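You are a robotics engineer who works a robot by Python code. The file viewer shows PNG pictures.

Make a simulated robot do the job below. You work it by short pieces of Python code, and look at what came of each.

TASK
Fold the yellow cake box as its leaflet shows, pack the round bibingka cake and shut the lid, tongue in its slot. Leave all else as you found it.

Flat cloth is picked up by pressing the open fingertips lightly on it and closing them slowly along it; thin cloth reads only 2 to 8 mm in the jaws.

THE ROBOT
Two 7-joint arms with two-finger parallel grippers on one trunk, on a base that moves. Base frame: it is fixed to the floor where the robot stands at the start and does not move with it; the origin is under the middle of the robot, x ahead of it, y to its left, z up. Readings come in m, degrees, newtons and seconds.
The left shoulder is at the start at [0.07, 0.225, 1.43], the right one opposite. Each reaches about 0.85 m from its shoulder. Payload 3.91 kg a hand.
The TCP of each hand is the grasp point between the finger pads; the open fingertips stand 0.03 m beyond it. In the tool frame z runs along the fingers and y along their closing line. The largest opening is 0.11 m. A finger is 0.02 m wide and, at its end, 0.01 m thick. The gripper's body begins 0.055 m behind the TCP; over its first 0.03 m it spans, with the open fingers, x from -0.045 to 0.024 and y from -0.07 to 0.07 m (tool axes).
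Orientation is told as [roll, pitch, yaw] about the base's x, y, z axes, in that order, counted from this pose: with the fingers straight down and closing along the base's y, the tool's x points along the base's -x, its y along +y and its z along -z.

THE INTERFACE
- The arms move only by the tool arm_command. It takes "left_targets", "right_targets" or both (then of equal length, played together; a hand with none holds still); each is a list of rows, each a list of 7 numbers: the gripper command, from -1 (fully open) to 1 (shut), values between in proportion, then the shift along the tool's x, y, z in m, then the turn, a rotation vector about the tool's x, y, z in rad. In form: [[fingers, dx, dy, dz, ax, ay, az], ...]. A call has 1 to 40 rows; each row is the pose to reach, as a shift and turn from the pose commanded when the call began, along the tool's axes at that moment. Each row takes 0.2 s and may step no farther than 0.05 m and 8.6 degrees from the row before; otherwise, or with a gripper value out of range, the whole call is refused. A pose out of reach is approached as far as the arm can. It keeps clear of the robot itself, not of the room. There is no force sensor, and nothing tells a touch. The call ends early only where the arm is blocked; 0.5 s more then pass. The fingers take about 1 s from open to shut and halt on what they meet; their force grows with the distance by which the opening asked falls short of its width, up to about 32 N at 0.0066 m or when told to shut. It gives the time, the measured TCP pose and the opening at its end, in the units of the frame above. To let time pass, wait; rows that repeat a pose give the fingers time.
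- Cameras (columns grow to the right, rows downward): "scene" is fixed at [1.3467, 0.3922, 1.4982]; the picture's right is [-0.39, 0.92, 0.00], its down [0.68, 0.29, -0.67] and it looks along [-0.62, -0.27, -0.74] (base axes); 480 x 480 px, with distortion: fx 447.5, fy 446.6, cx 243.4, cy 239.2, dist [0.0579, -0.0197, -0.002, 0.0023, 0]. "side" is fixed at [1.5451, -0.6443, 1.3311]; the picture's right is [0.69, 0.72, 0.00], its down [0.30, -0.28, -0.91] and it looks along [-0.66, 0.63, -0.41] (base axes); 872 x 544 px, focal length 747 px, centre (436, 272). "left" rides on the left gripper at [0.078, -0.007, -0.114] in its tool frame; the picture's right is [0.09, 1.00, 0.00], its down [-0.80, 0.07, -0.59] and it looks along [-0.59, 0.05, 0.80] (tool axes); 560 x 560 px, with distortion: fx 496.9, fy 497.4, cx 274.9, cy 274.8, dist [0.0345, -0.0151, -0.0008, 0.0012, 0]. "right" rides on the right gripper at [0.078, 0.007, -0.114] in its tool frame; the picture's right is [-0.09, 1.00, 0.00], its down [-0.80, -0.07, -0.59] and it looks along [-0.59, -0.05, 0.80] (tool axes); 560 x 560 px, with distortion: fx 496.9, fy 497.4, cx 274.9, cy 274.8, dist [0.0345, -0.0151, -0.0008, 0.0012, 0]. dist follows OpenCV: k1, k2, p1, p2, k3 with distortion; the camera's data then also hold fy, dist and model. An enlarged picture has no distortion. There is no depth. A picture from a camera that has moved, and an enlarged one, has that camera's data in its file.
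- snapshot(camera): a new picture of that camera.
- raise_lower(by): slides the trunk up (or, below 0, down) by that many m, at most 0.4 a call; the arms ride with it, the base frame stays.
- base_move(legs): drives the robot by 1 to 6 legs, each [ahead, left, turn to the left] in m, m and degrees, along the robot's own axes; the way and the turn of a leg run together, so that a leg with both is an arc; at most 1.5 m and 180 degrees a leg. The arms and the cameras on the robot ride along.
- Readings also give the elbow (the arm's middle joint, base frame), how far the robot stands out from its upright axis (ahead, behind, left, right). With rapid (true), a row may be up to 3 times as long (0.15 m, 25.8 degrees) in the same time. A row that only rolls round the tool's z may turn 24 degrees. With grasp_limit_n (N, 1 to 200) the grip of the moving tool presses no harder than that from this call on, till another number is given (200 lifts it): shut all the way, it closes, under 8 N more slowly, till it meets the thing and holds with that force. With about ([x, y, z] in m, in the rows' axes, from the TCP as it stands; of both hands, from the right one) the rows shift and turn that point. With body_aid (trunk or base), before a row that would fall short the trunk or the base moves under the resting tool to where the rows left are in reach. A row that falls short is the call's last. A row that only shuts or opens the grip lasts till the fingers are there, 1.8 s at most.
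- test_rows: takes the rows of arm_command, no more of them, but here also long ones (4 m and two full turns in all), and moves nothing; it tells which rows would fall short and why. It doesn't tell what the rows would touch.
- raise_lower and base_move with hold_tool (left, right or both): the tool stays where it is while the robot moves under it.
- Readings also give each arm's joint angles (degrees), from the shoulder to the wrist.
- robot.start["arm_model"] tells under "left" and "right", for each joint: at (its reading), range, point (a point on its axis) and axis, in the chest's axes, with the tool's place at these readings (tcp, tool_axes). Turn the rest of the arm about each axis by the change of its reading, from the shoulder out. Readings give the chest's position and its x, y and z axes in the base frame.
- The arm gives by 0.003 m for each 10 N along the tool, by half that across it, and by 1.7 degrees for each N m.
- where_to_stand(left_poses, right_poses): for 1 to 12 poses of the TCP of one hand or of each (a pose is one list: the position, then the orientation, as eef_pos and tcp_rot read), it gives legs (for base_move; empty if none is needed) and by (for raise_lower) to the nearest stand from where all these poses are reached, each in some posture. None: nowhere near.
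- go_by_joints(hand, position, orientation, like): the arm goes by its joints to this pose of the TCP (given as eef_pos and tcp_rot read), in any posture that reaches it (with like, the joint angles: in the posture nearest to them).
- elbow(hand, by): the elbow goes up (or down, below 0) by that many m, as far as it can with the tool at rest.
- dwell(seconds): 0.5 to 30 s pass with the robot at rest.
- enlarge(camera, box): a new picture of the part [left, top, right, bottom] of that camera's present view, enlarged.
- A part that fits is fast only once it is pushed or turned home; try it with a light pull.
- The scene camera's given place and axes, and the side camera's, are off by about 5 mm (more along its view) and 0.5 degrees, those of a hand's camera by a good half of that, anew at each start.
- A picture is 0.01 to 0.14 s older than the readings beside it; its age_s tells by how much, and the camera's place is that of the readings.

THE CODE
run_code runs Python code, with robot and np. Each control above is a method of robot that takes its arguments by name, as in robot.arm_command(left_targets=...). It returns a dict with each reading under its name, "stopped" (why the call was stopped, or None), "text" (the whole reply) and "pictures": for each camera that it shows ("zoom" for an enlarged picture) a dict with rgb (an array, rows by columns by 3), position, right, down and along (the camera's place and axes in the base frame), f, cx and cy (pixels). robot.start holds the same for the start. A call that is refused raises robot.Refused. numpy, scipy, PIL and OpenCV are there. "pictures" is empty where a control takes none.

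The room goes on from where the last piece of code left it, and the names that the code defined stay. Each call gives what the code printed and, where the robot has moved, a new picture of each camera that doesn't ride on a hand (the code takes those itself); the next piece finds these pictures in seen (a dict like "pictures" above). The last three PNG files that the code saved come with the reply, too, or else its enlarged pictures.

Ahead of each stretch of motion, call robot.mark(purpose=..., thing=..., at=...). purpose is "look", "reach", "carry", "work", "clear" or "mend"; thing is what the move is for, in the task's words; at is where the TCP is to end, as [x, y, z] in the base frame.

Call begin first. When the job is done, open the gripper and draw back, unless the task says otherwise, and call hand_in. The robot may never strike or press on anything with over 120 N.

Request:
begin()

```text
The code runs in /workdir/runs/start0.
t: 0.0
left_eef_pos: [0.4549, 0.4122, 0.965]
left_tcp_rot: [0.0, -0.1, 0.0]
left_finger_gap: 0.1101
left_joint angles: [7.6, 3.8, 25.6, 88.0, 1.7, -96.4, -27.6]
left_elbow: [0.1288, 0.2569, 1.1369]
right_eef_pos: [0.441, -0.0414, 0.8993]
right_tcp_rot: [0.0, 0.1, 0.0]
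right_finger_gap: 0.1102
right_joint angles: [5.8, -2.7, -26.0, 79.7, -2.0, -86.0, 28.2]
right_elbow: [0.1186, -0.2021, 1.1343]
trunk travel left (down, up): [-0.925, 0.015]
robot x, y, heading: [0.0026, 0.0003, -0.1]
stands out: [0.504, 0.265, 0.484, 0.283]
chest position: [0.0037, 0.0009, 1.4298]
chest axes: [[1.0, 0.0, -0.0031], [0.0, 1.0, -0.0012], [0.0031, 0.0012, 1.0]]
at 0 s; pictures: scene, side
```

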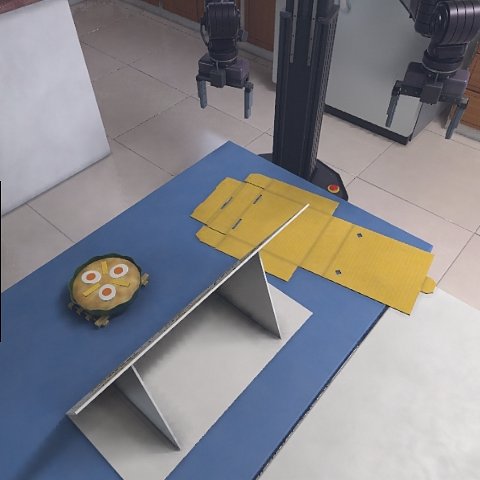

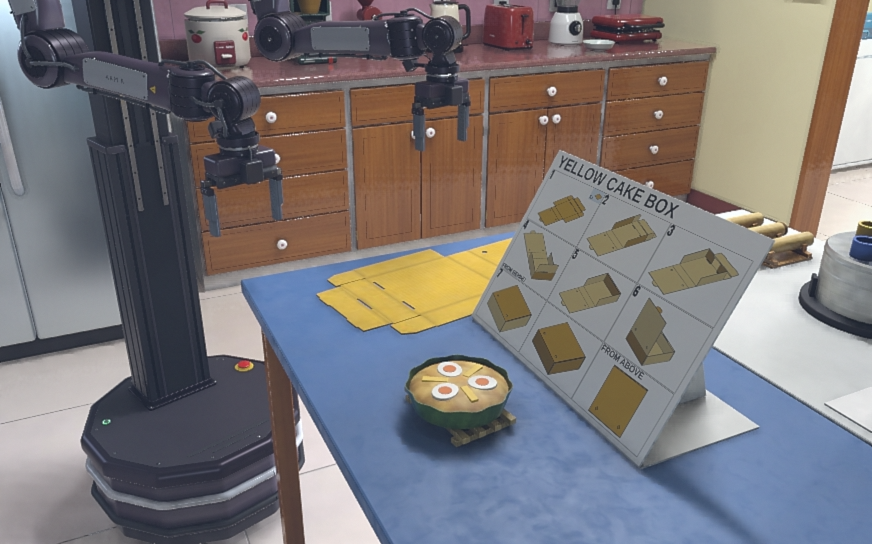

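```python
import json
from PIL import Image
print(robot.start.keys())
print(robot.start['text'] if 'text' in robot.start else '')
print(robot.start['arm_model'])
def sv(p,name):
    Image.fromarray(np.asarray(p['rgb']).astype(np.uint8)).save(name)
r=robot.enlarge(camera='side',box=[470,140,780,470]); sv(r['pictures']['zoom'],'leaf.png'); print(r['pictures']['zoom']['rgb'].shape)
r=robot.enlarge(camera='scene',box=[180,120,450,390]); sv(r['pictures']['zoom'],'blank.png')
print({k:v for k,v in r['pictures']['zoom'].items() if k!='rgb'})
r=robot.enlarge(camera='side',box=[300,200,540,380]); sv(r['pictures']['zoom'],'blank2.png')
```

```text
dict_keys(['stopped', 'text', 't', 'left_eef_pos', 'left_tcp_rot', 'left_finger_gap', 'left_joint angles', 'left_elbow', 'right_eef_pos', 'right_tcp_rot', 'right_finger_gap', 'right_joint angles', 'right_elbow', 'trunk travel left (down, up)', 'robot x, y, heading', 'stands out', 'chest position', 'chest axes', 'pictures', 'arm_model'])
t: 0.0
left_eef_pos: [0.4549, 0.4122, 0.965]
left_tcp_rot: [0.0, -0.1, 0.0]
left_finger_gap: 0.1101
left_joint angles: [7.6, 3.8, 25.6, 88.0, 1.7, -96.4, -27.6]
left_elbow: [0.1288, 0.2569, 1.1369]
right_eef_pos: [0.441, -0.0414, 0.8993]
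right_tcp_rot: [0.0, 0.1, 0.0]
right_finger_gap: 0.1102
right_joint angles: [5.8, -2.7, -26.0, 79.7, -2.0, -86.0, 28.2]
right_elbow: [0.1186, -0.2021, 1.1343]
trunk travel left (down, up): [-0.925, 0.015]
robot x, y, heading: [0.0026, 0.0003, -0.1]
stands out: [0.504, 0.265, 0.484, 0.283]
chest position: [0.0037, 0.0009, 1.4298]
chest axes: [[1.0, 0.0, -0.0031], [0.0, 1.0, -0.0012], [0.0031, 0.0012, 1.0]]
{'left': {'at': [7.61, 3.84, 25.58, 87.97, 1.72, -96.37, -27.56], 'range': [[-66.0, 170.0], [-23.0, 147.0], [-147.0, 147.0], [2.0, 144.0], [-84.0, 84.0], [-115.0, 115.0], [-172.0, 172.0]], 'point': [[0.0655, 0.1534, 0.0006], [0.0655, 0.2234, 0.0007], [0.0777, 0.2295, -0.0883], [0.1239, 0.2524, -0.2929], [0.3808, 0.3767, -0.2796], [0.4468, 0.4112, -0.2709], [0.4471, 0.4113, -0.3258]], 'axis': [[0.0, -1.0, -0.0012], [0.9908, -0.0002, 0.1356], [-0.1353, -0.068, 0.9885], [0.4359, -0.9, -0.0023], [-0.1037, -0.0527, 0.9932], [0.4626, -0.8866, 0.0012], [-0.0054, -0.0014, 1.0]], 'slides': [False, False, False, False, False, False, False], 'tcp': [0.4478, 0.4115, -0.4608], 'tool_axes': [[-1.0, 0.0002, -0.0054], [0.0001, 1.0, 0.0015], [0.0054, 0.0014, -1.0]]}, 'right': {'at': [5.81, -2.65, -26.01, 79.73, -2.04, -86.0, 28.17], 'range': [[-66.0, 170.0], [-23.0, 147.0], [-147.0, 147.0], [2.0, 144.0], [-84.0, 84.0], [-115.0, 115.0], [-172.0, 172.0]], 'point': [[0.0655, -0.1566, 0.0002], [0.0655, -0.2266, 0.0001], [0.0749, -0.2224, -0.0893], [0.1146, -0.2036, -0.2956], [0.3689, -0.0791, -0.3339], [0.4348, -0.0437, -0.3388], [0.4351, -0.0436, -0.3938]], 'axis': [[0.0, -1.0, -0.0012], [-0.9945, 0.0001, -0.1044], [0.1043, 0.0475, -0.9934], [0.4405, -0.8978, 0.0034], [-0.0564, -0.0314, -0.9979], [0.4721, -0.8815, 0.0011], [0.0052, 0.0016, -1.0]], 'slides': [False, False, False, False, False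, False, False], 'tcp': [0.4358, -0.0434, -0.5288], 'tool_axes': [[-1.0, -0.0001, -0.0052], [-0.0001, 1.0, 0.0016], [0.0052, 0.0016, -1.0]]}}
(544, 872, 3)
{'position': array([1.3467, 0.3922, 1.4982]), 'right': array([-0.3946,  0.9189,  0.    ]), 'down': array([ 0.6799,  0.292 , -0.6727]), 'along': array([-0.6181, -0.2654, -0.7399]), 'f': 798.1, 'cx': 114.8, 'cy': 211.7, 'age_s': 0.027}
at 0 s; pictures: leaf.png, blank.png, blank2.png
```

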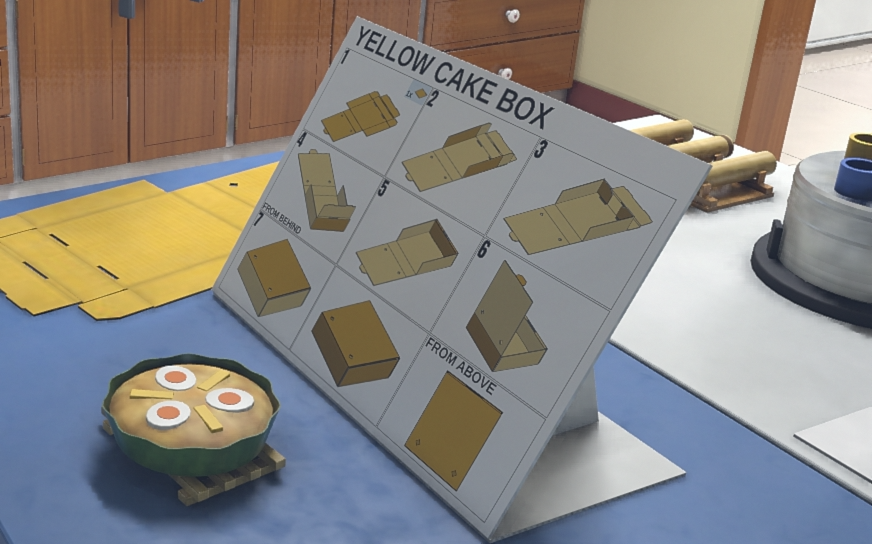

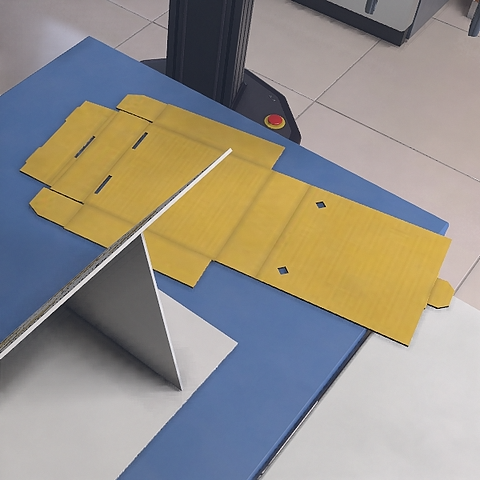

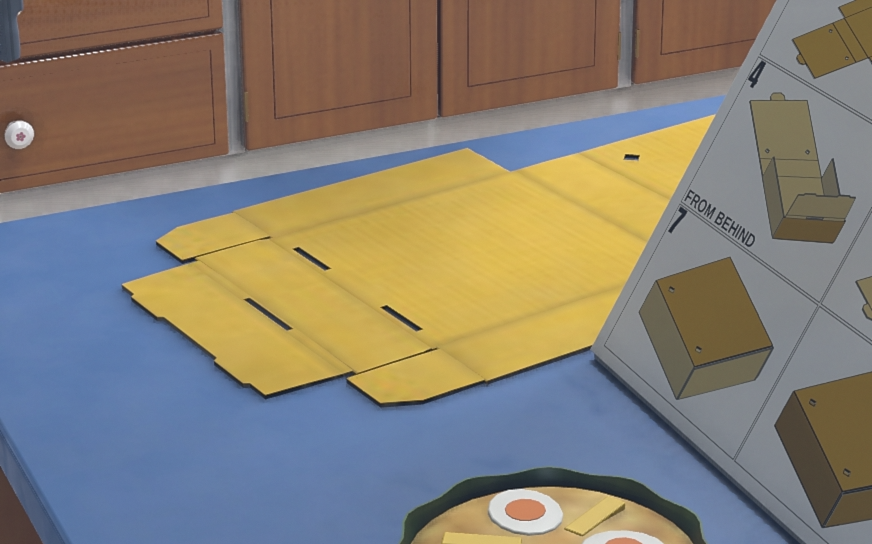

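```python
import cv2
def ray(p,u,v):
    if p.get('dist') is not None:
        K=np.array([[p['f'],0,p['cx']],[0,p.get('fy',p['f']),p['cy']],[0,0,1]])
        x,y=cv2.undistortPoints(np.array([[[u,v]]],float),K,np.array(p['dist'],float))[0,0]
    else:
        x,y=(u-p['cx'])/p['f'],(v-p['cy'])/p.get('fy',p['f'])
    d=np.array(p['along'])+x*np.array(p['right'])+y*np.array(p['down'])
    return np.array(p['position'],float),d/np.linalg.norm(d)
def proj(p,P):
    P=np.atleast_2d(np.array(P,float))-np.array(p['position'])
    z=P@np.array(p['along']);x=P@np.array(p['right'])/z;y=P@np.array(p['down'])/z
    if p.get('dist') is not None:
        k1,k2,p1,p2,k3=p['dist'];r2=x*x+y*y;s=1+k1*r2+k2*r2*r2+k3*r2**3
        x,y=x*s+2*p1*x*y+p2*(r2+2*x*x),y*s+p1*(r2+2*y*y)+2*p2*x*y
    return np.stack([p['cx']+p['f']*x,p['cy']+p.get('fy',p['f'])*y],1)
def onz(p,u,v,z):
    o,d=ray(p,u,v);return o+d*(z-o[2])/d[2]
def tri(*obs):
    A=np.zeros((3,3));b=np.zeros(3)
    rs=[ray(*o) for o in obs]
    for o,d in rs:
        M=np.eye(3)-np.outer(d,d);A+=M;b+=M@o
    P=np.linalg.solve(A,b)
    return P,[round(float(np.linalg.norm(np.cross(P-o,d))),4) for o,d in rs]
S0=robot.start['pictures']
print({k:{a:b for a,b in v.items() if a!='rgb'} for k,v in S0.items()})
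for i,b in enumerate([[520,160,670,260],[470,225,630,345],[570,225,770,350]]):
    r=robot.enlarge(camera='side',box=b); sv(r['pictures']['zoom'],f'l{i}.png')
```

```text
{'scene': {'position': array([1.3467, 0.3922, 1.4982]), 'right': array([-0.3946,  0.9189,  0.    ]), 'down': array([ 0.6799,  0.292 , -0.6727]), 'along': array([-0.6181, -0.2654, -0.7399]), 'f': 447.5, 'cx': 243.4, 'cy': 239.2, 'fy': 446.6, 'dist': array([ 0.0579, -0.0197, -0.002 ,  0.0023,  0.    ]), 'model': 'radial', 'age_s': 0.027}, 'right': {'position': array([ 0.3622, -0.0333,  1.012 ]), 'right': array([ 0.0876,  0.9961, -0.0022]), 'down': array([ 0.8016, -0.0691,  0.5939]), 'along': array([ 0.5915, -0.0538, -0.8045]), 'f': 496.9, 'cx': 274.9, 'cy': 274.8, 'fy': 497.4, 'dist': array([ 0.0345, -0.0151, -0.0008,  0.0012,  0.    ]), 'model': 'radial', 'age_s': 0.048}, 'left': {'position': array([0.3763, 0.4061, 1.0797]), 'right': array([-8.760e-02,  9.961e-01,  4.000e-04]), 'down': array([0.8024, 0.0703, 0.5926]), 'along': array([ 0.5904,  0.0523, -0.8055]), 'f': 496.9, 'cx': 274.9, 'cy': 274.8, 'fy': 497.4, 'dist': array([ 0.0345, -0.0151, -0.0008,  0.0012,  0.    ]), 'model': 'radial', 'age_s': 0.038}, 'side': {'position': array([ 1.5451, -0.6443,  1.3311]), 'right': array([0.6893, 0.7245, 0.    ]), 'down': array([ 0.2977, -0.2833, -0.9117]), 'along': array([-0.6605,  0.6284, -0.411 ]), 'f': 747.3, 'cx': 436.0, 'cy': 272.0, 'age_s': 0.03}}
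at 0 s; pictures: l0.png, l1.png, l2.png
```

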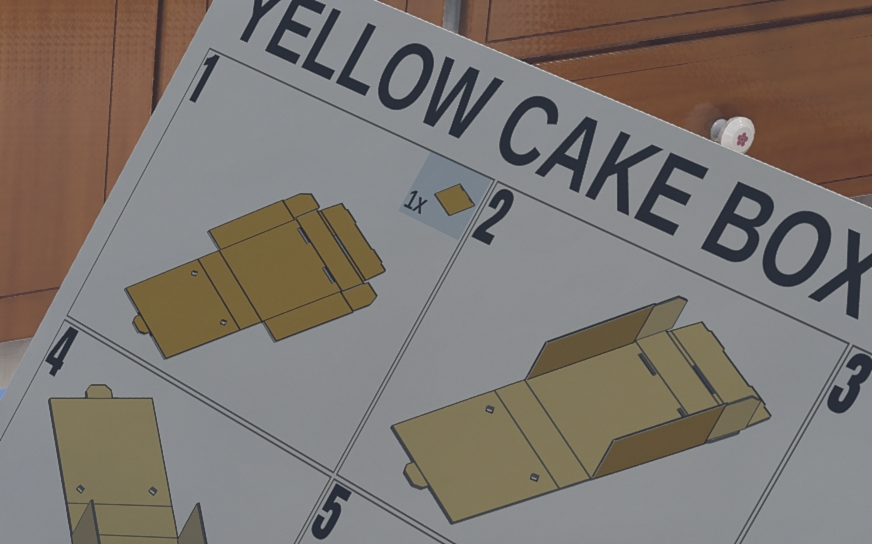

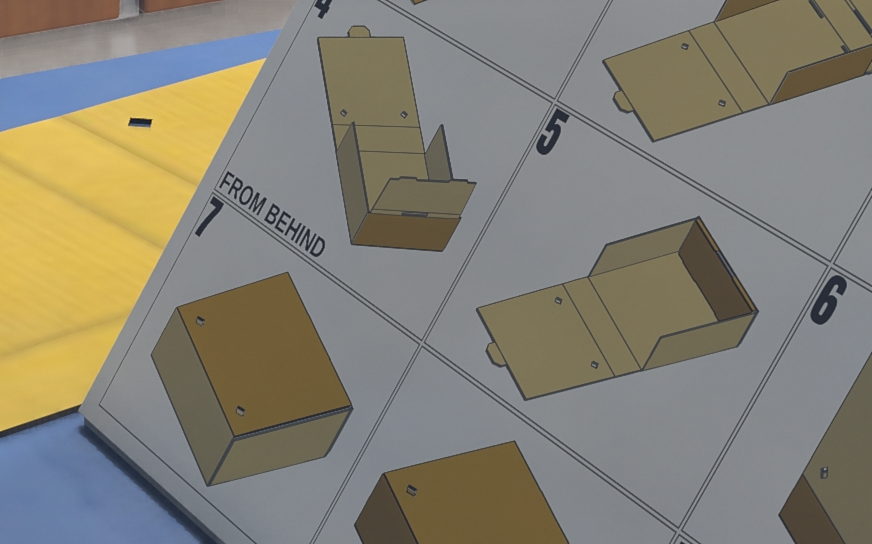

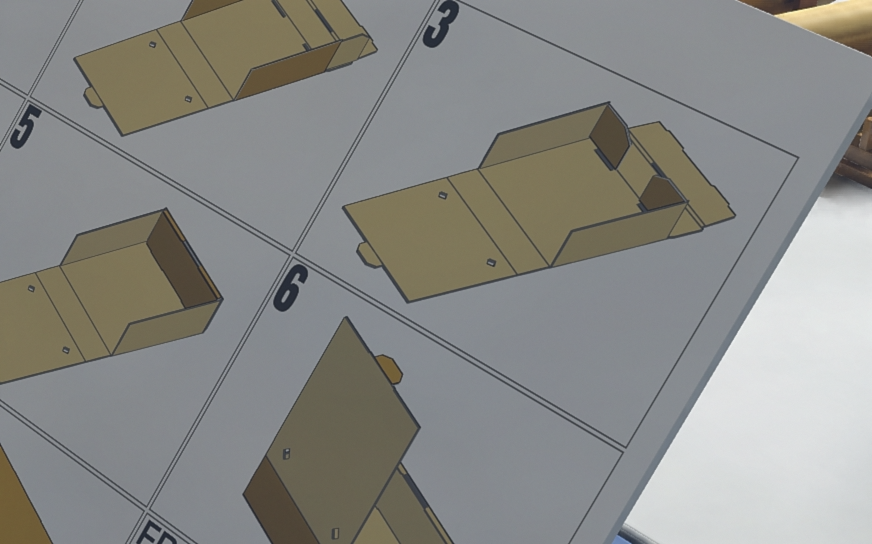

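```python
side=S0['side']; scene=S0['scene']
# leaflet corners in the side picture
C=np.array([[561,150],[773,238],[641,467],[471,318]],np.float32)
W,H=1500,1200
Hm=cv2.getPerspectiveTransform(np.array([[0,0],[W,0],[W,H],[0,H]],np.float32),C)
out=np.zeros((H,W,3),np.uint8)
uu,vv=np.meshgrid(np.arange(W),np.arange(H))
q=cv2.perspectiveTransform(np.stack([uu,vv],-1).reshape(-1,1,2).astype(np.float32),Hm).reshape(H,W,2)
for x0 in range(460,780,130):
  for y0 in range(140,480,80):
    z=robot.enlarge(camera='side',box=[x0-8,y0-6,x0+138,y0+86])['pictures']['zoom']
    s=z['f']/side['f']
    mx=((q[...,0]-side['cx'])*s+z['cx']).astype(np.float32); my=((q[...,1]-side['cy'])*s+z['cy']).astype(np.float32)
    m=(mx>2)&(mx<869)&(my>2)&(my<541)
    out[m]=cv2.remap(z['rgb'],mx,my,cv2.INTER_LINEAR)[m]
Image.fromarray(out).save('leafrect.png')
# table corner etc.
print(tri((scene,230.5,140.5),(side,243,280)))
zs=robot.enlarge(camera='scene',box=[180,150,330,300])['pictures']['zoom']; sv(zs,'a.png')
zd=robot.enlarge(camera='side',box=[305,220,515,350])['pictures']['zoom']; sv(zd,'b.png')
```

```text
Traceback (most recent call last):
  File "code3", line 11, in <module>
    z=robot.enlarge(camera='side',box=[x0-8,y0-6,x0+138,y0+86])['pictures']['zoom']
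      ~~~~~~~~~~~~~^^^^^^^^^^^^^^^^^^^^^^^^^^^^^^^^^^^^^^^^^^^^
Refused: 546 is not a number from 0 to 544
at 0 s; pictures: 009_zoom.png, 010_zoom.png, 011_zoom.png
```

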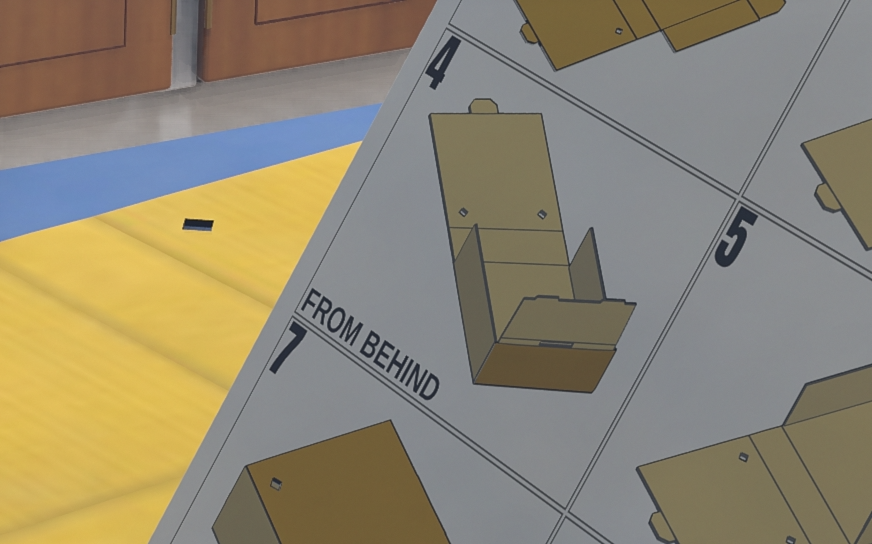

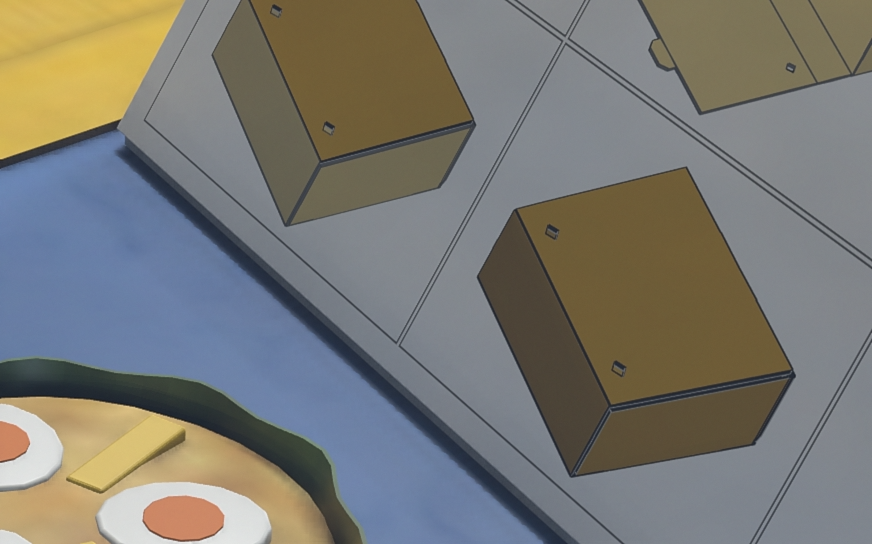

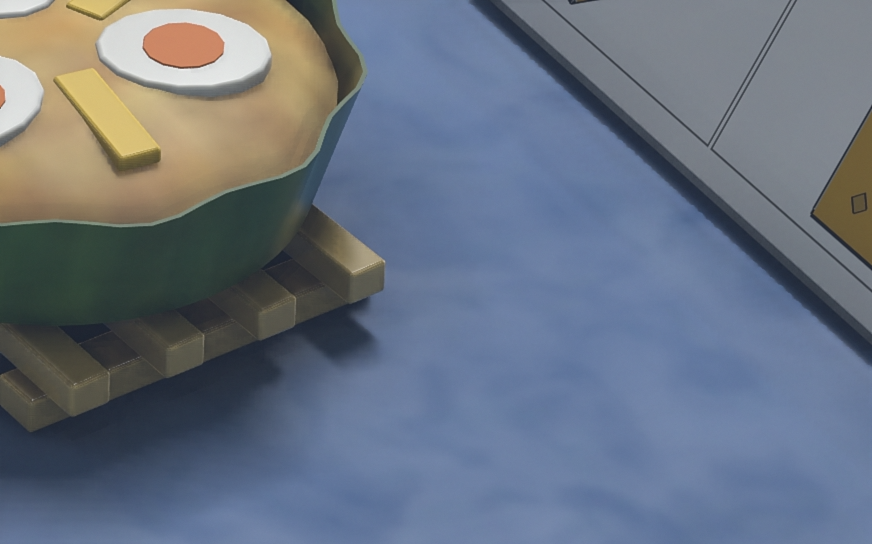

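```python
for x0 in range(460,780,130):
  for y0 in range(140,460,80):
    z=robot.enlarge(camera='side',box=[x0-8,y0-6,x0+138,y0+86+(10 if y0==380 else 0)])['pictures']['zoom']
    s=z['f']/side['f']
    mx=((q[...,0]-side['cx'])*s+z['cx']).astype(np.float32); my=((q[...,1]-side['cy'])*s+z['cy']).astype(np.float32)
    m=(mx>2)&(mx<869)&(my>2)&(my<541)
    out[m]=cv2.remap(z['rgb'],mx,my,cv2.INTER_LINEAR)[m]
Image.fromarray(out).save('leafrect.png')
print(tri((scene,230.5,140.5),(side,243,280)))
zs=robot.enlarge(camera='scene',box=[180,150,330,300])['pictures']['zoom']; sv(zs,'a.png')
zd=robot.enlarge(camera='side',box=[305,220,515,350])['pictures']['zoom']; sv(zd,'b.png')
```

```text
(array([ 0.40892441, -0.04944413,  0.76144554]), [0.0024, 0.0024])
at 0 s; pictures: leafrect.png, a.png, b.png
```

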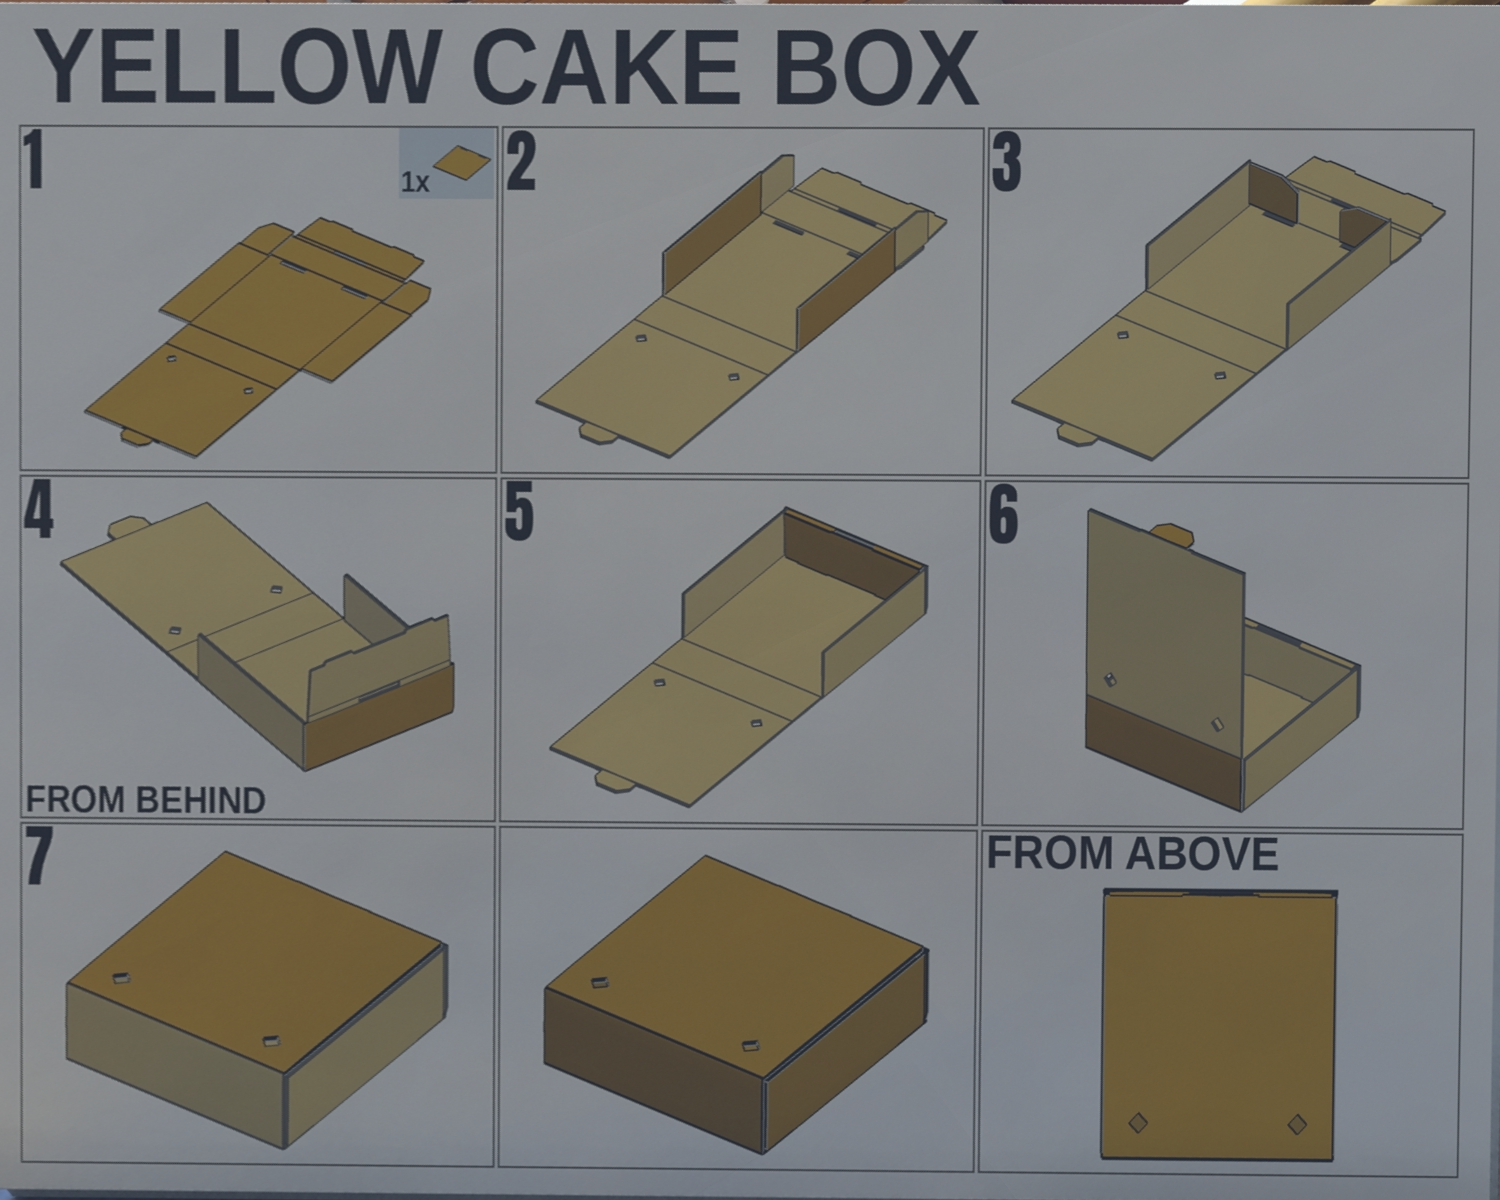

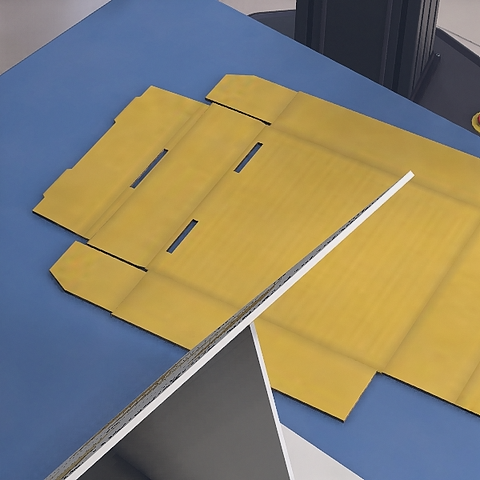

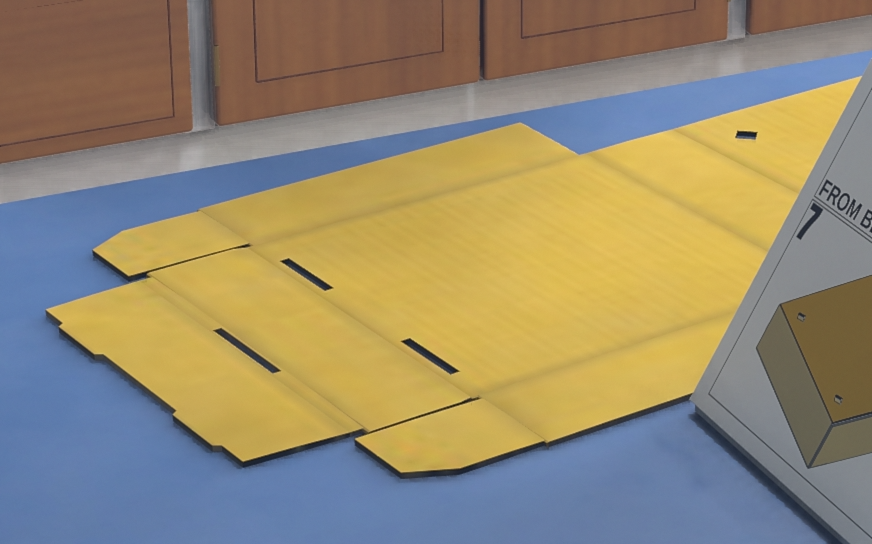

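```python
pairs={'innerNear':((151,86),(46,310)),'innerFar':((32.5,210),(243,461)),'earNearTip':((205.5,97.5),(129,275)),'earFarTip':((75.5,241),(355,438)),
'earFarC1':((50,270),(402,474)),'earFarC2':((64.5,288),(460,469)),'sideFarEar':((112,311),(546,441)),'sideNearEar':((299,92),(199,209)),
'earNearC1':((225,74.5),(93,249)),'earNearC2':((253,75),(123,230)),'cutFar':((148,269),(480,398)),'cutNear':((271.5,124),(250,245))}
for k,(a,b) in pairs.items():
    P,e=tri((zs,*a),(zd,*b));print(k,P.round(4),e)
L=robot.snapshot(camera='left')['pictures']['left'];R=robot.snapshot(camera='right')['pictures']['right']
sv(L,'L.png');sv(R,'R.png')
```

```text
innerNear [0.5566 0.008  0.7647] [0.0014, 0.0014]
innerFar [ 0.7158 -0.0137  0.764 ] [0.0009, 0.0009]
earNearTip [0.5531 0.0534 0.765 ] [0.0016, 0.0016]
earFarTip [0.7313 0.0289 0.7639] [0.0008, 0.0008]
earFarC1 [0.763  0.0248 0.7627] [0.0011, 0.0011]
earFarC2 [0.7755 0.0426 0.7635] [0.0016, 0.0016]
sideFarEar [0.7814 0.0818 0.7633] [0.0017, 0.0017]
sideNearEar [0.5178 0.1183 0.7646] [0.0018, 0.0018]
earNearC1 [0.5222 0.057  0.7658] [0.0017, 0.0017]
earNearC2 [0.515  0.0781 0.7663] [0.0021, 0.0021]
cutFar [0.7366 0.0881 0.763 ] [0.0021, 0.0021]
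cutNear [0.5614 0.1121 0.7638] [0.0022, 0.0022]
at 0 s; pictures: L.png, R.png
```

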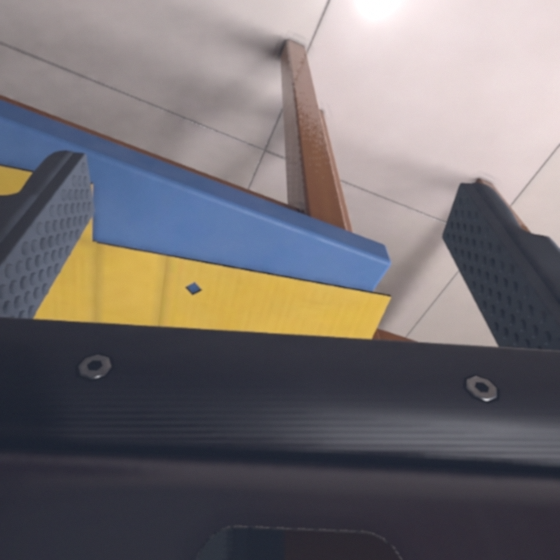

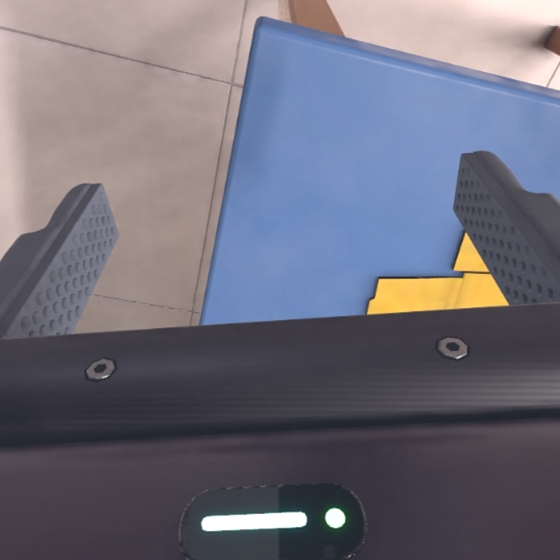

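```python
def ortho(ps,z,x0,x1,y0,y1,s=1000,grid=0.05):
    xs=np.arange(x1,x0,-1/s); ys=np.arange(y1,y0,-1/s)
    X,Y=np.meshgrid(xs,ys,indexing='ij')
    P=np.stack([X,Y,np.full_like(X,z)],-1).reshape(-1,3)
    out=np.zeros(X.shape+(3,),np.uint8)
    for p in ps:
        uv=proj(p,P).reshape(X.shape+(2,)).astype(np.float32)
        h,w=p['rgb'].shape[:2]
        m=(uv[...,0]>1)&(uv[...,0]<w-2)&(uv[...,1]>1)&(uv[...,1]<h-2)
        out[m]=cv2.remap(np.ascontiguousarray(p['rgb']),uv[...,0],uv[...,1],cv2.INTER_CUBIC)[m]
    if grid:
        for x in np.arange(np.ceil(x0/grid)*grid,x1,grid):
            i=int(round((x1-x)*s)); cv2.line(out,(0,i),(12,i),(255,0,0),1); cv2.putText(out,f'{x:.2f}',(14,i+4),0,0.4,(255,0,0),1)
            for y in np.arange(np.ceil(y0/grid)*grid,y1,grid):
                cv2.circle(out,(int(round((y1-y)*s)),i),1,(255,0,0),-1)
        for y in np.arange(np.ceil(y0/grid)*grid,y1,grid):
            j=int(round((y1-y)*s)); cv2.line(out,(j,0),(j,12),(255,0,0),1); cv2.putText(out,f'{y:.2f}',(j-15,24),0,0.4,(255,0,0),1)
    return out
tiles=[]
for x0 in range(0,480,110):
  for y0 in range(120,480,110):
    b=[max(0,x0-5),y0-5,min(480,x0+115),min(480,y0+115)]
    if b[2]-b[0]<60 or b[3]-b[1]<60: continue
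    tiles.append(robot.enlarge(camera='scene',box=b)['pictures']['zoom'])
Image.fromarray(ortho([scene]+tiles,0.764,0.3,1.35,-0.3,0.8,1000)).save('top.png')
Image.fromarray(ortho([scene]+tiles,0.764,0.4,0.85,-0.08,0.68,2000)).save('top2.png')
Image.fromarray(ortho([side,zd],0.764,0.3,1.35,-0.3,0.8,1000)).save('top3.png')
```

```text
at 0 s; pictures: top.png, top2.png, top3.png
```

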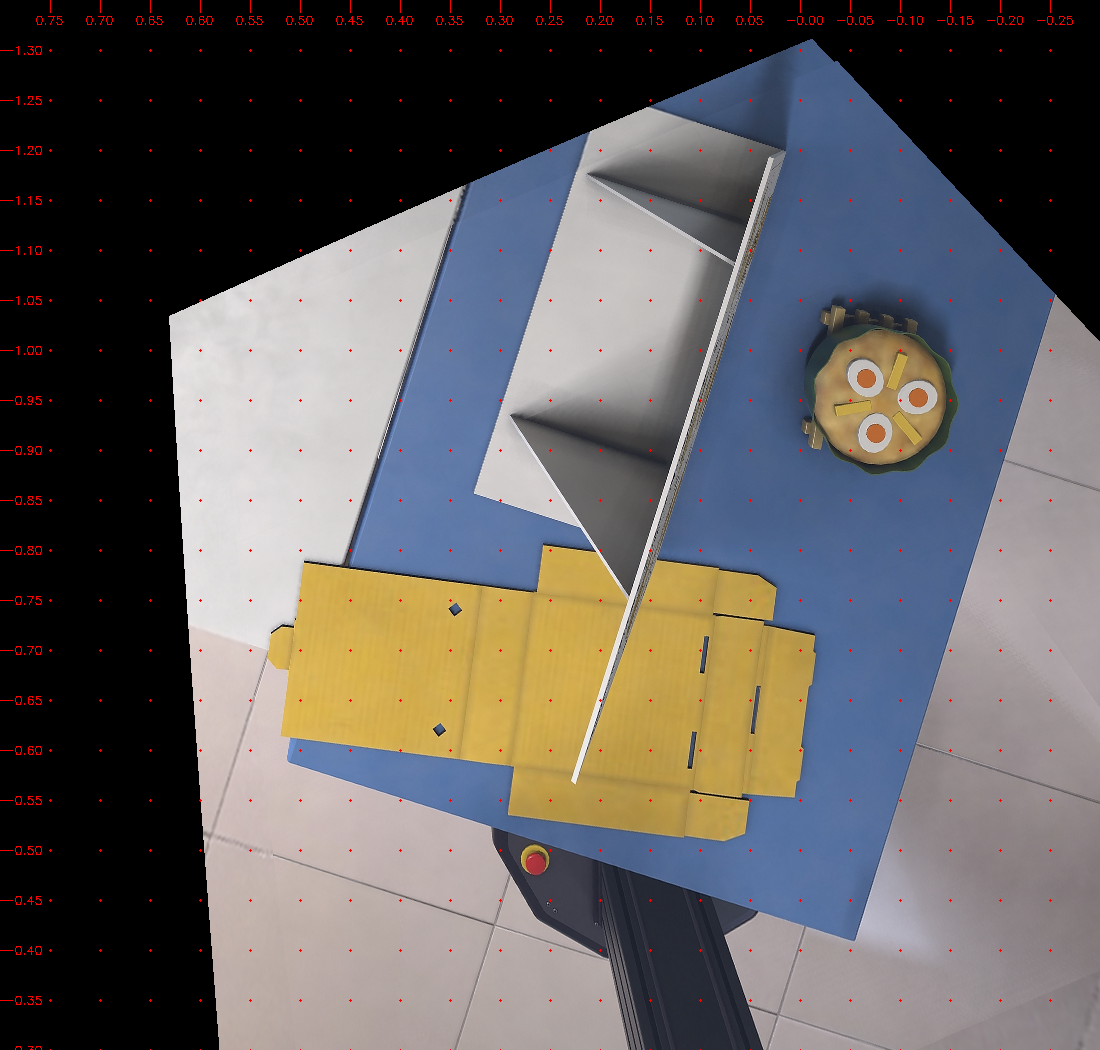

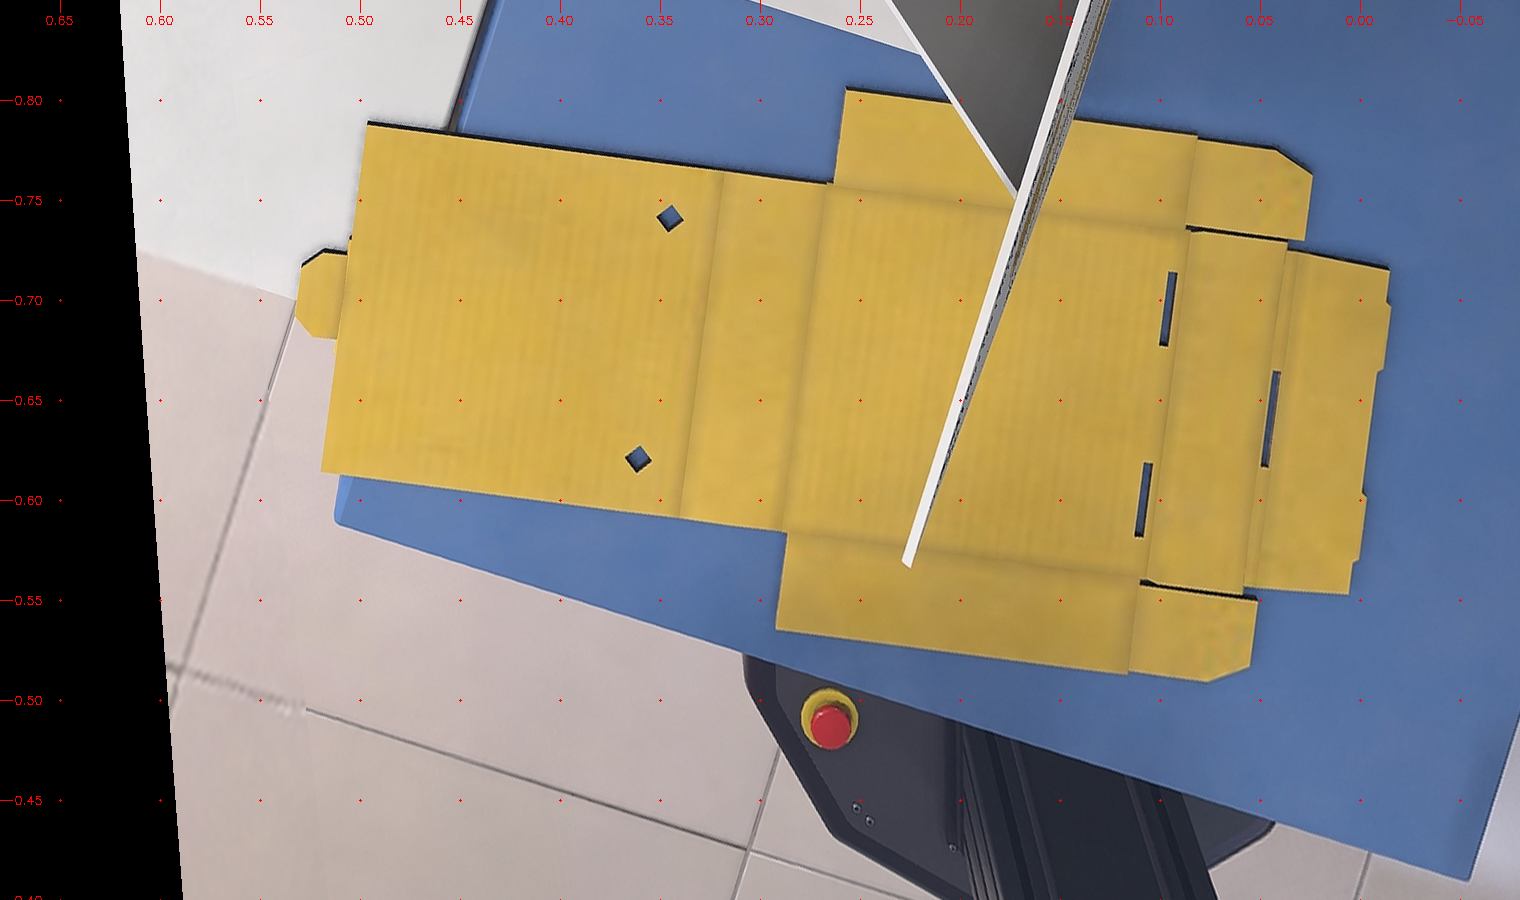

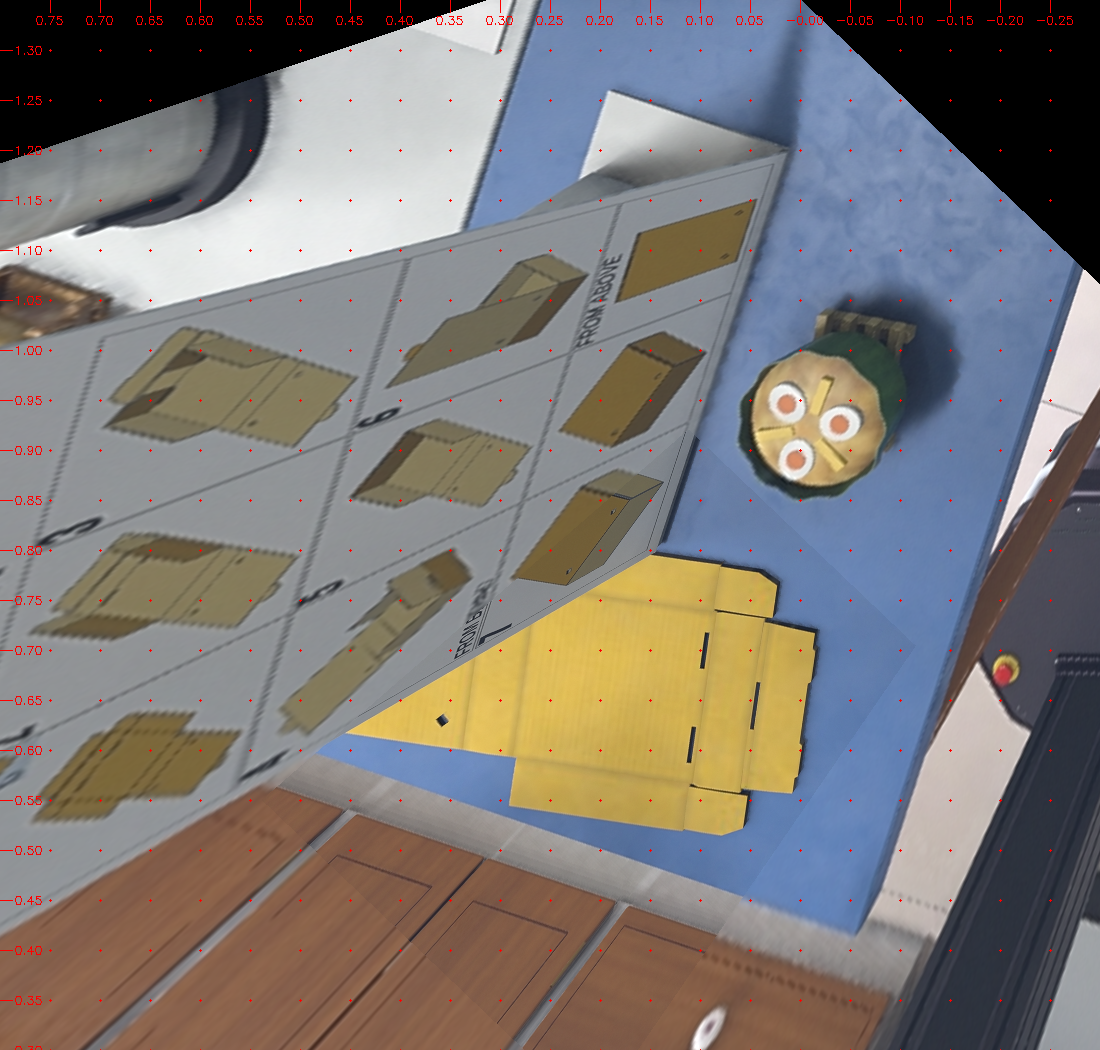

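```python
g1=robot.enlarge(camera='side',box=[170,150,315,245])['pictures']['zoom']; sv(g1,'a.png')
c1=robot.enlarge(camera='side',box=[385,345,545,450])['pictures']['zoom']; sv(c1,'b.png')
c2=robot.enlarge(camera='scene',box=[60,240,160,340])['pictures']['zoom']
g2=robot.enlarge(camera='scene',box=[185,45,265,125])['pictures']['zoom']
g3=robot.enlarge(camera='scene',box=[380,65,470,155])['pictures']['zoom']
Image.fromarray(np.hstack([c2['rgb'],g2['rgb'],g3['rgb']])).save('c.png')
print('leaf top near',tri((scene,309,206),(side,561,150)))
print('leaf top far',tri((scene,76,413),(side,773,238)))
print('leaf bottom far',tri((scene,66,413),(side,641,467)))
print('leaf bottom near',onz(side,471,319,0.765))
print('white',onz(scene,110,155,0),onz(scene,0,215,0))
print('leg',onz(L,292,42,0), onz(R,552,45,0))
```

```text
leaf top near (array([0.84920121, 0.28763417, 1.02454083]), [0.0007, 0.0007])
leaf top far (array([1.24566237, 0.15778561, 1.02458925]), [0.0015, 0.0015])
leaf bottom far (array([1.19945478, 0.01487037, 0.76333906]), [0.001, 0.001])
leaf bottom near [0.80838231 0.13474936 0.765     ]
white [-0.18637725 -1.05357987  0.        ] [ 0.40660896 -1.25610603  0.        ]
leg [0.59095943 0.45947394 0.        ] [0.62115473 0.45963549 0.        ]
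at 0 s; pictures: a.png, b.png, c.png
```

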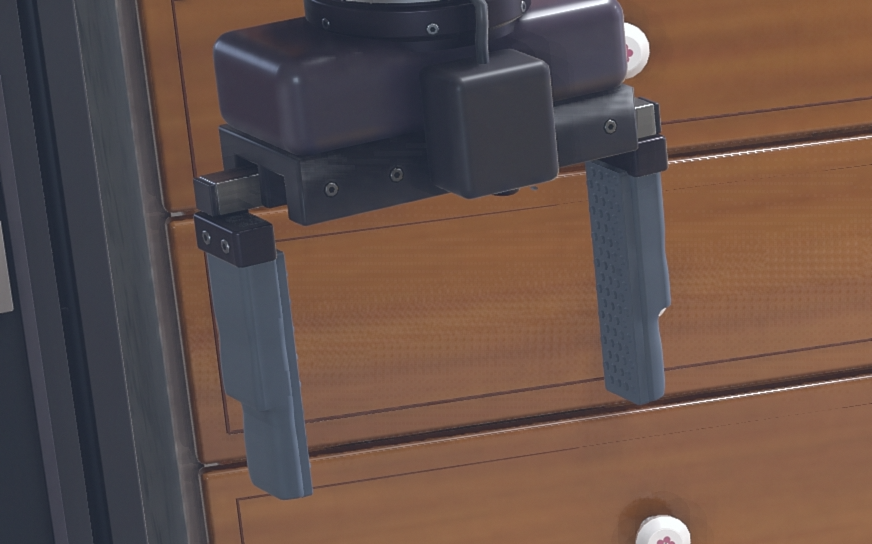

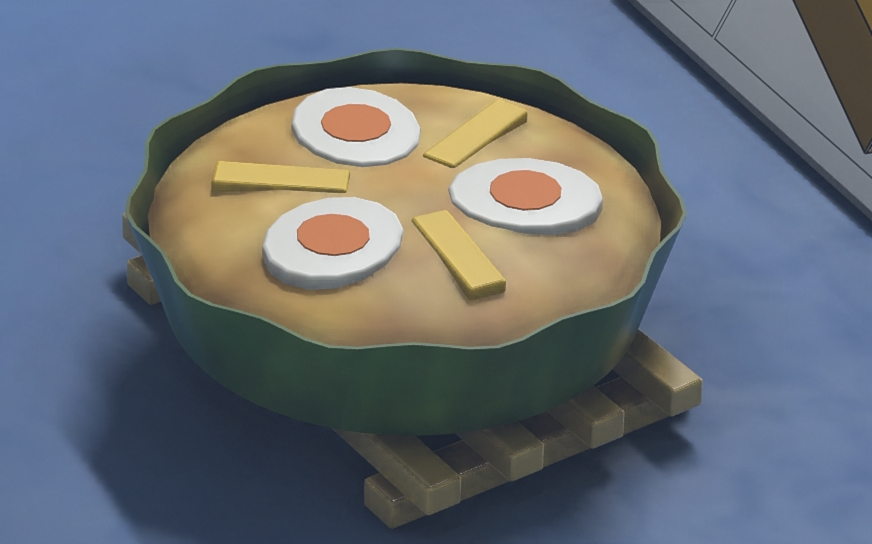

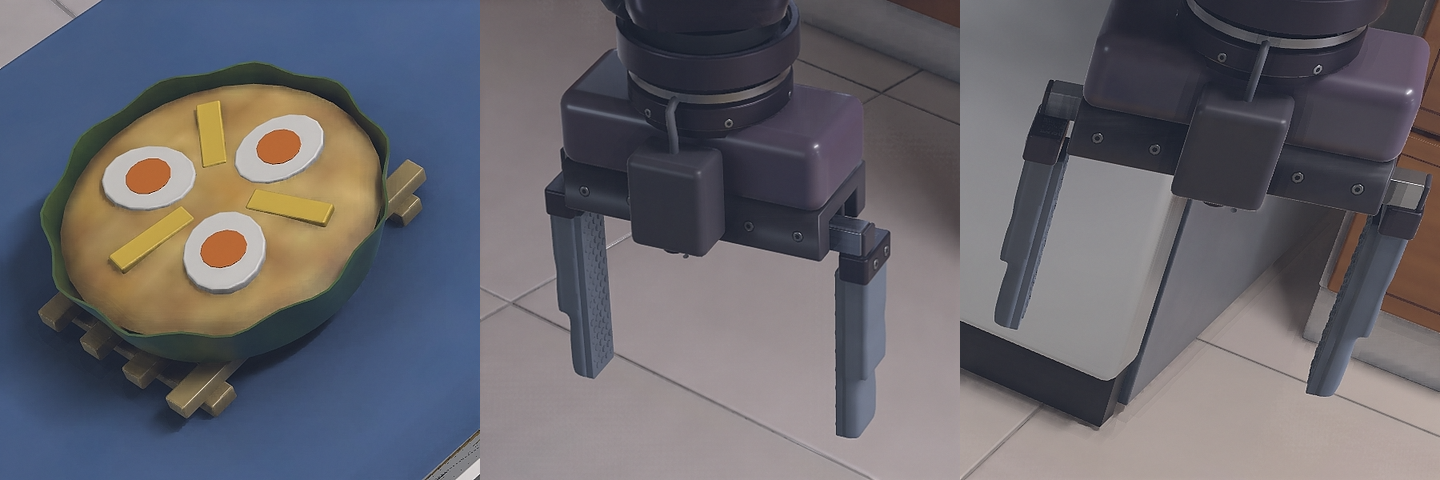

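```python
from scipy.spatial.transform import Rotation as Rot
R0=np.diag([-1.,1,-1])
def rpy2R(r): return Rot.from_euler('xyz',r,degrees=True).as_matrix()@R0
def R2rpy(R): return Rot.from_matrix(R@R0.T).as_euler('xyz',degrees=True)
for n,a,b in [('yolk1',(146,175),(333,234)),('yolk2',(278,146),(356,123)),('yolk3',(223,248),(525,189))]:
    print(n,tri((c2,*a),(c1,*b)))
print('trivet slat top corner',tri((c2,184,407),(c1,702,380)))
# rim of the cake
rimS=[(41,218),(58,168),(73,137),(118,106),(160,75),(207,70),(251,62),(295,76),(345,80),(388,137),(386,222),(338,286),(302,316),(250,329),(199,337),(112,327),(56,283)]
rimD=[(127,215),(150,132),(250,69),(395,49),(540,68),(645,122),(685,211),(640,290),(565,320),(490,348),(420,345),(340,347),(265,322),(187,293)]
for z in [0.81,0.815,0.82,0.825]:
    for p,rim in [(c2,rimS),(c1,rimD)]:
        P=np.array([onz(p,*u,z) for u in rim])[:,:2]
        A=np.c_[2*P,np.ones(len(P))];s=np.linalg.lstsq(A,(P**2).sum(1),rcond=None)[0]
        print(z,s[:2].round(4),np.sqrt(s[2]+s[0]**2+s[1]**2).round(4))
botD=[(190,350),(230,385),(290,415),(360,430),(430,434),(500,425),(560,403),(610,370)]
for z in [0.775,0.78,0.785]:
    P=np.array([onz(c1,*u,z) for u in botD])[:,:2]
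    A=np.c_[2*P,np.ones(len(P))];s=np.linalg.lstsq(A,(P**2).sum(1),rcond=None)[0]
    print('bot',z,s[:2].round(4),np.sqrt(s[2]+s[0]**2+s[1]**2).round(4))
st=robot.start
def fingerpts(pos,R,gap):
    pts=[]
    for s in (-1,1):
        for x in (-0.007,0.007):
            pts.append(np.array(pos)+R@np.array([x,s*gap/2,0.03]))
    return np.array(pts)
for h,ps in [('right',[g1,g2,R]),('left',[g3,L])]:
    pts=fingerpts(st[h+'_eef_pos'],rpy2R(st[h+'_tcp_rot']),0.11)
    for p in ps: print(h,proj(p,pts).round(1).tolist())
```

```text
yolk1 (array([ 0.9766716 , -0.08744652,  0.80919912]), [0.0003, 0.0003])
yolk2 (array([ 0.94323277, -0.04705015,  0.80876835]), [0.0001, 0.0001])
yolk3 (array([ 0.99431056, -0.03830374,  0.8086006 ]), [0.0002, 0.0002])
trivet slat top corner (array([ 1.04617558, -0.02956896,  0.7742645 ]), [0.0001, 0.0001])
0.81 [ 0.9737 -0.0539] 0.0695
0.81 [ 0.9749 -0.0611] 0.0687
0.815 [ 0.9765 -0.0506] 0.069
0.815 [ 0.9804 -0.0667] 0.068
0.82 [ 0.9792 -0.0474] 0.0685
0.82 [ 0.9858 -0.0723] 0.0674
0.825 [ 0.9819 -0.0441] 0.068
0.825 [ 0.9913 -0.0779] 0.0667
bot 0.775 [ 0.9709 -0.0562] 0.0592
bot 0.78 [ 0.9761 -0.0615] 0.0586
bot 0.785 [ 0.9812 -0.0668] 0.0581
right [[322.5, 491.9], [298.8, 479.2], [642.9, 402.2], [618.2, 390.8]]
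right [[129.6, 387.1], [144.1, 370.6], [367.2, 444.2], [380.2, 426.9]]
right [[112.6, 240.3], [100.3, 203.6], [442.1, 215.7], [447.3, 176.2]]
left [[64.5, 348.1], [71.1, 329.8], [347.3, 412.3], [351.5, 392.9]]
left [[104.4, 212.7], [99.2, 173.4], [431.1, 237.5], [443.1, 200.8]]
at 0 s; pictures: none, as the robot has not moved
```

```python
Ra=robot.enlarge(camera='right',box=[350,130,530,310])['pictures']['zoom']
Rb=robot.enlarge(camera='right',box=[20,130,200,310])['pictures']['zoom']
La=robot.enlarge(camera='left',box=[30,130,220,320])['pictures']['zoom']
Lb=robot.enlarge(camera='left',box=[340,140,530,330])['pictures']['zoom']
Image.fromarray(np.hstack([Rb['rgb'],Ra['rgb']])).save('a.png')
Image.fromarray(np.hstack([La['rgb'],Lb['rgb']])).save('b.png')
sl=robot.enlarge(camera='scene',box=[320,195,450,325])['pictures']['zoom']
g4=robot.enlarge(camera='side',box=[370,65,515,160])['pictures']['zoom']
Image.fromarray(np.hstack([np.pad(sl['rgb'],((0,64),(0,0),(0,0))),g4['rgb']])).save('c.png')
```

```text
at 0 s; pictures: a.png, b.png, c.png
```

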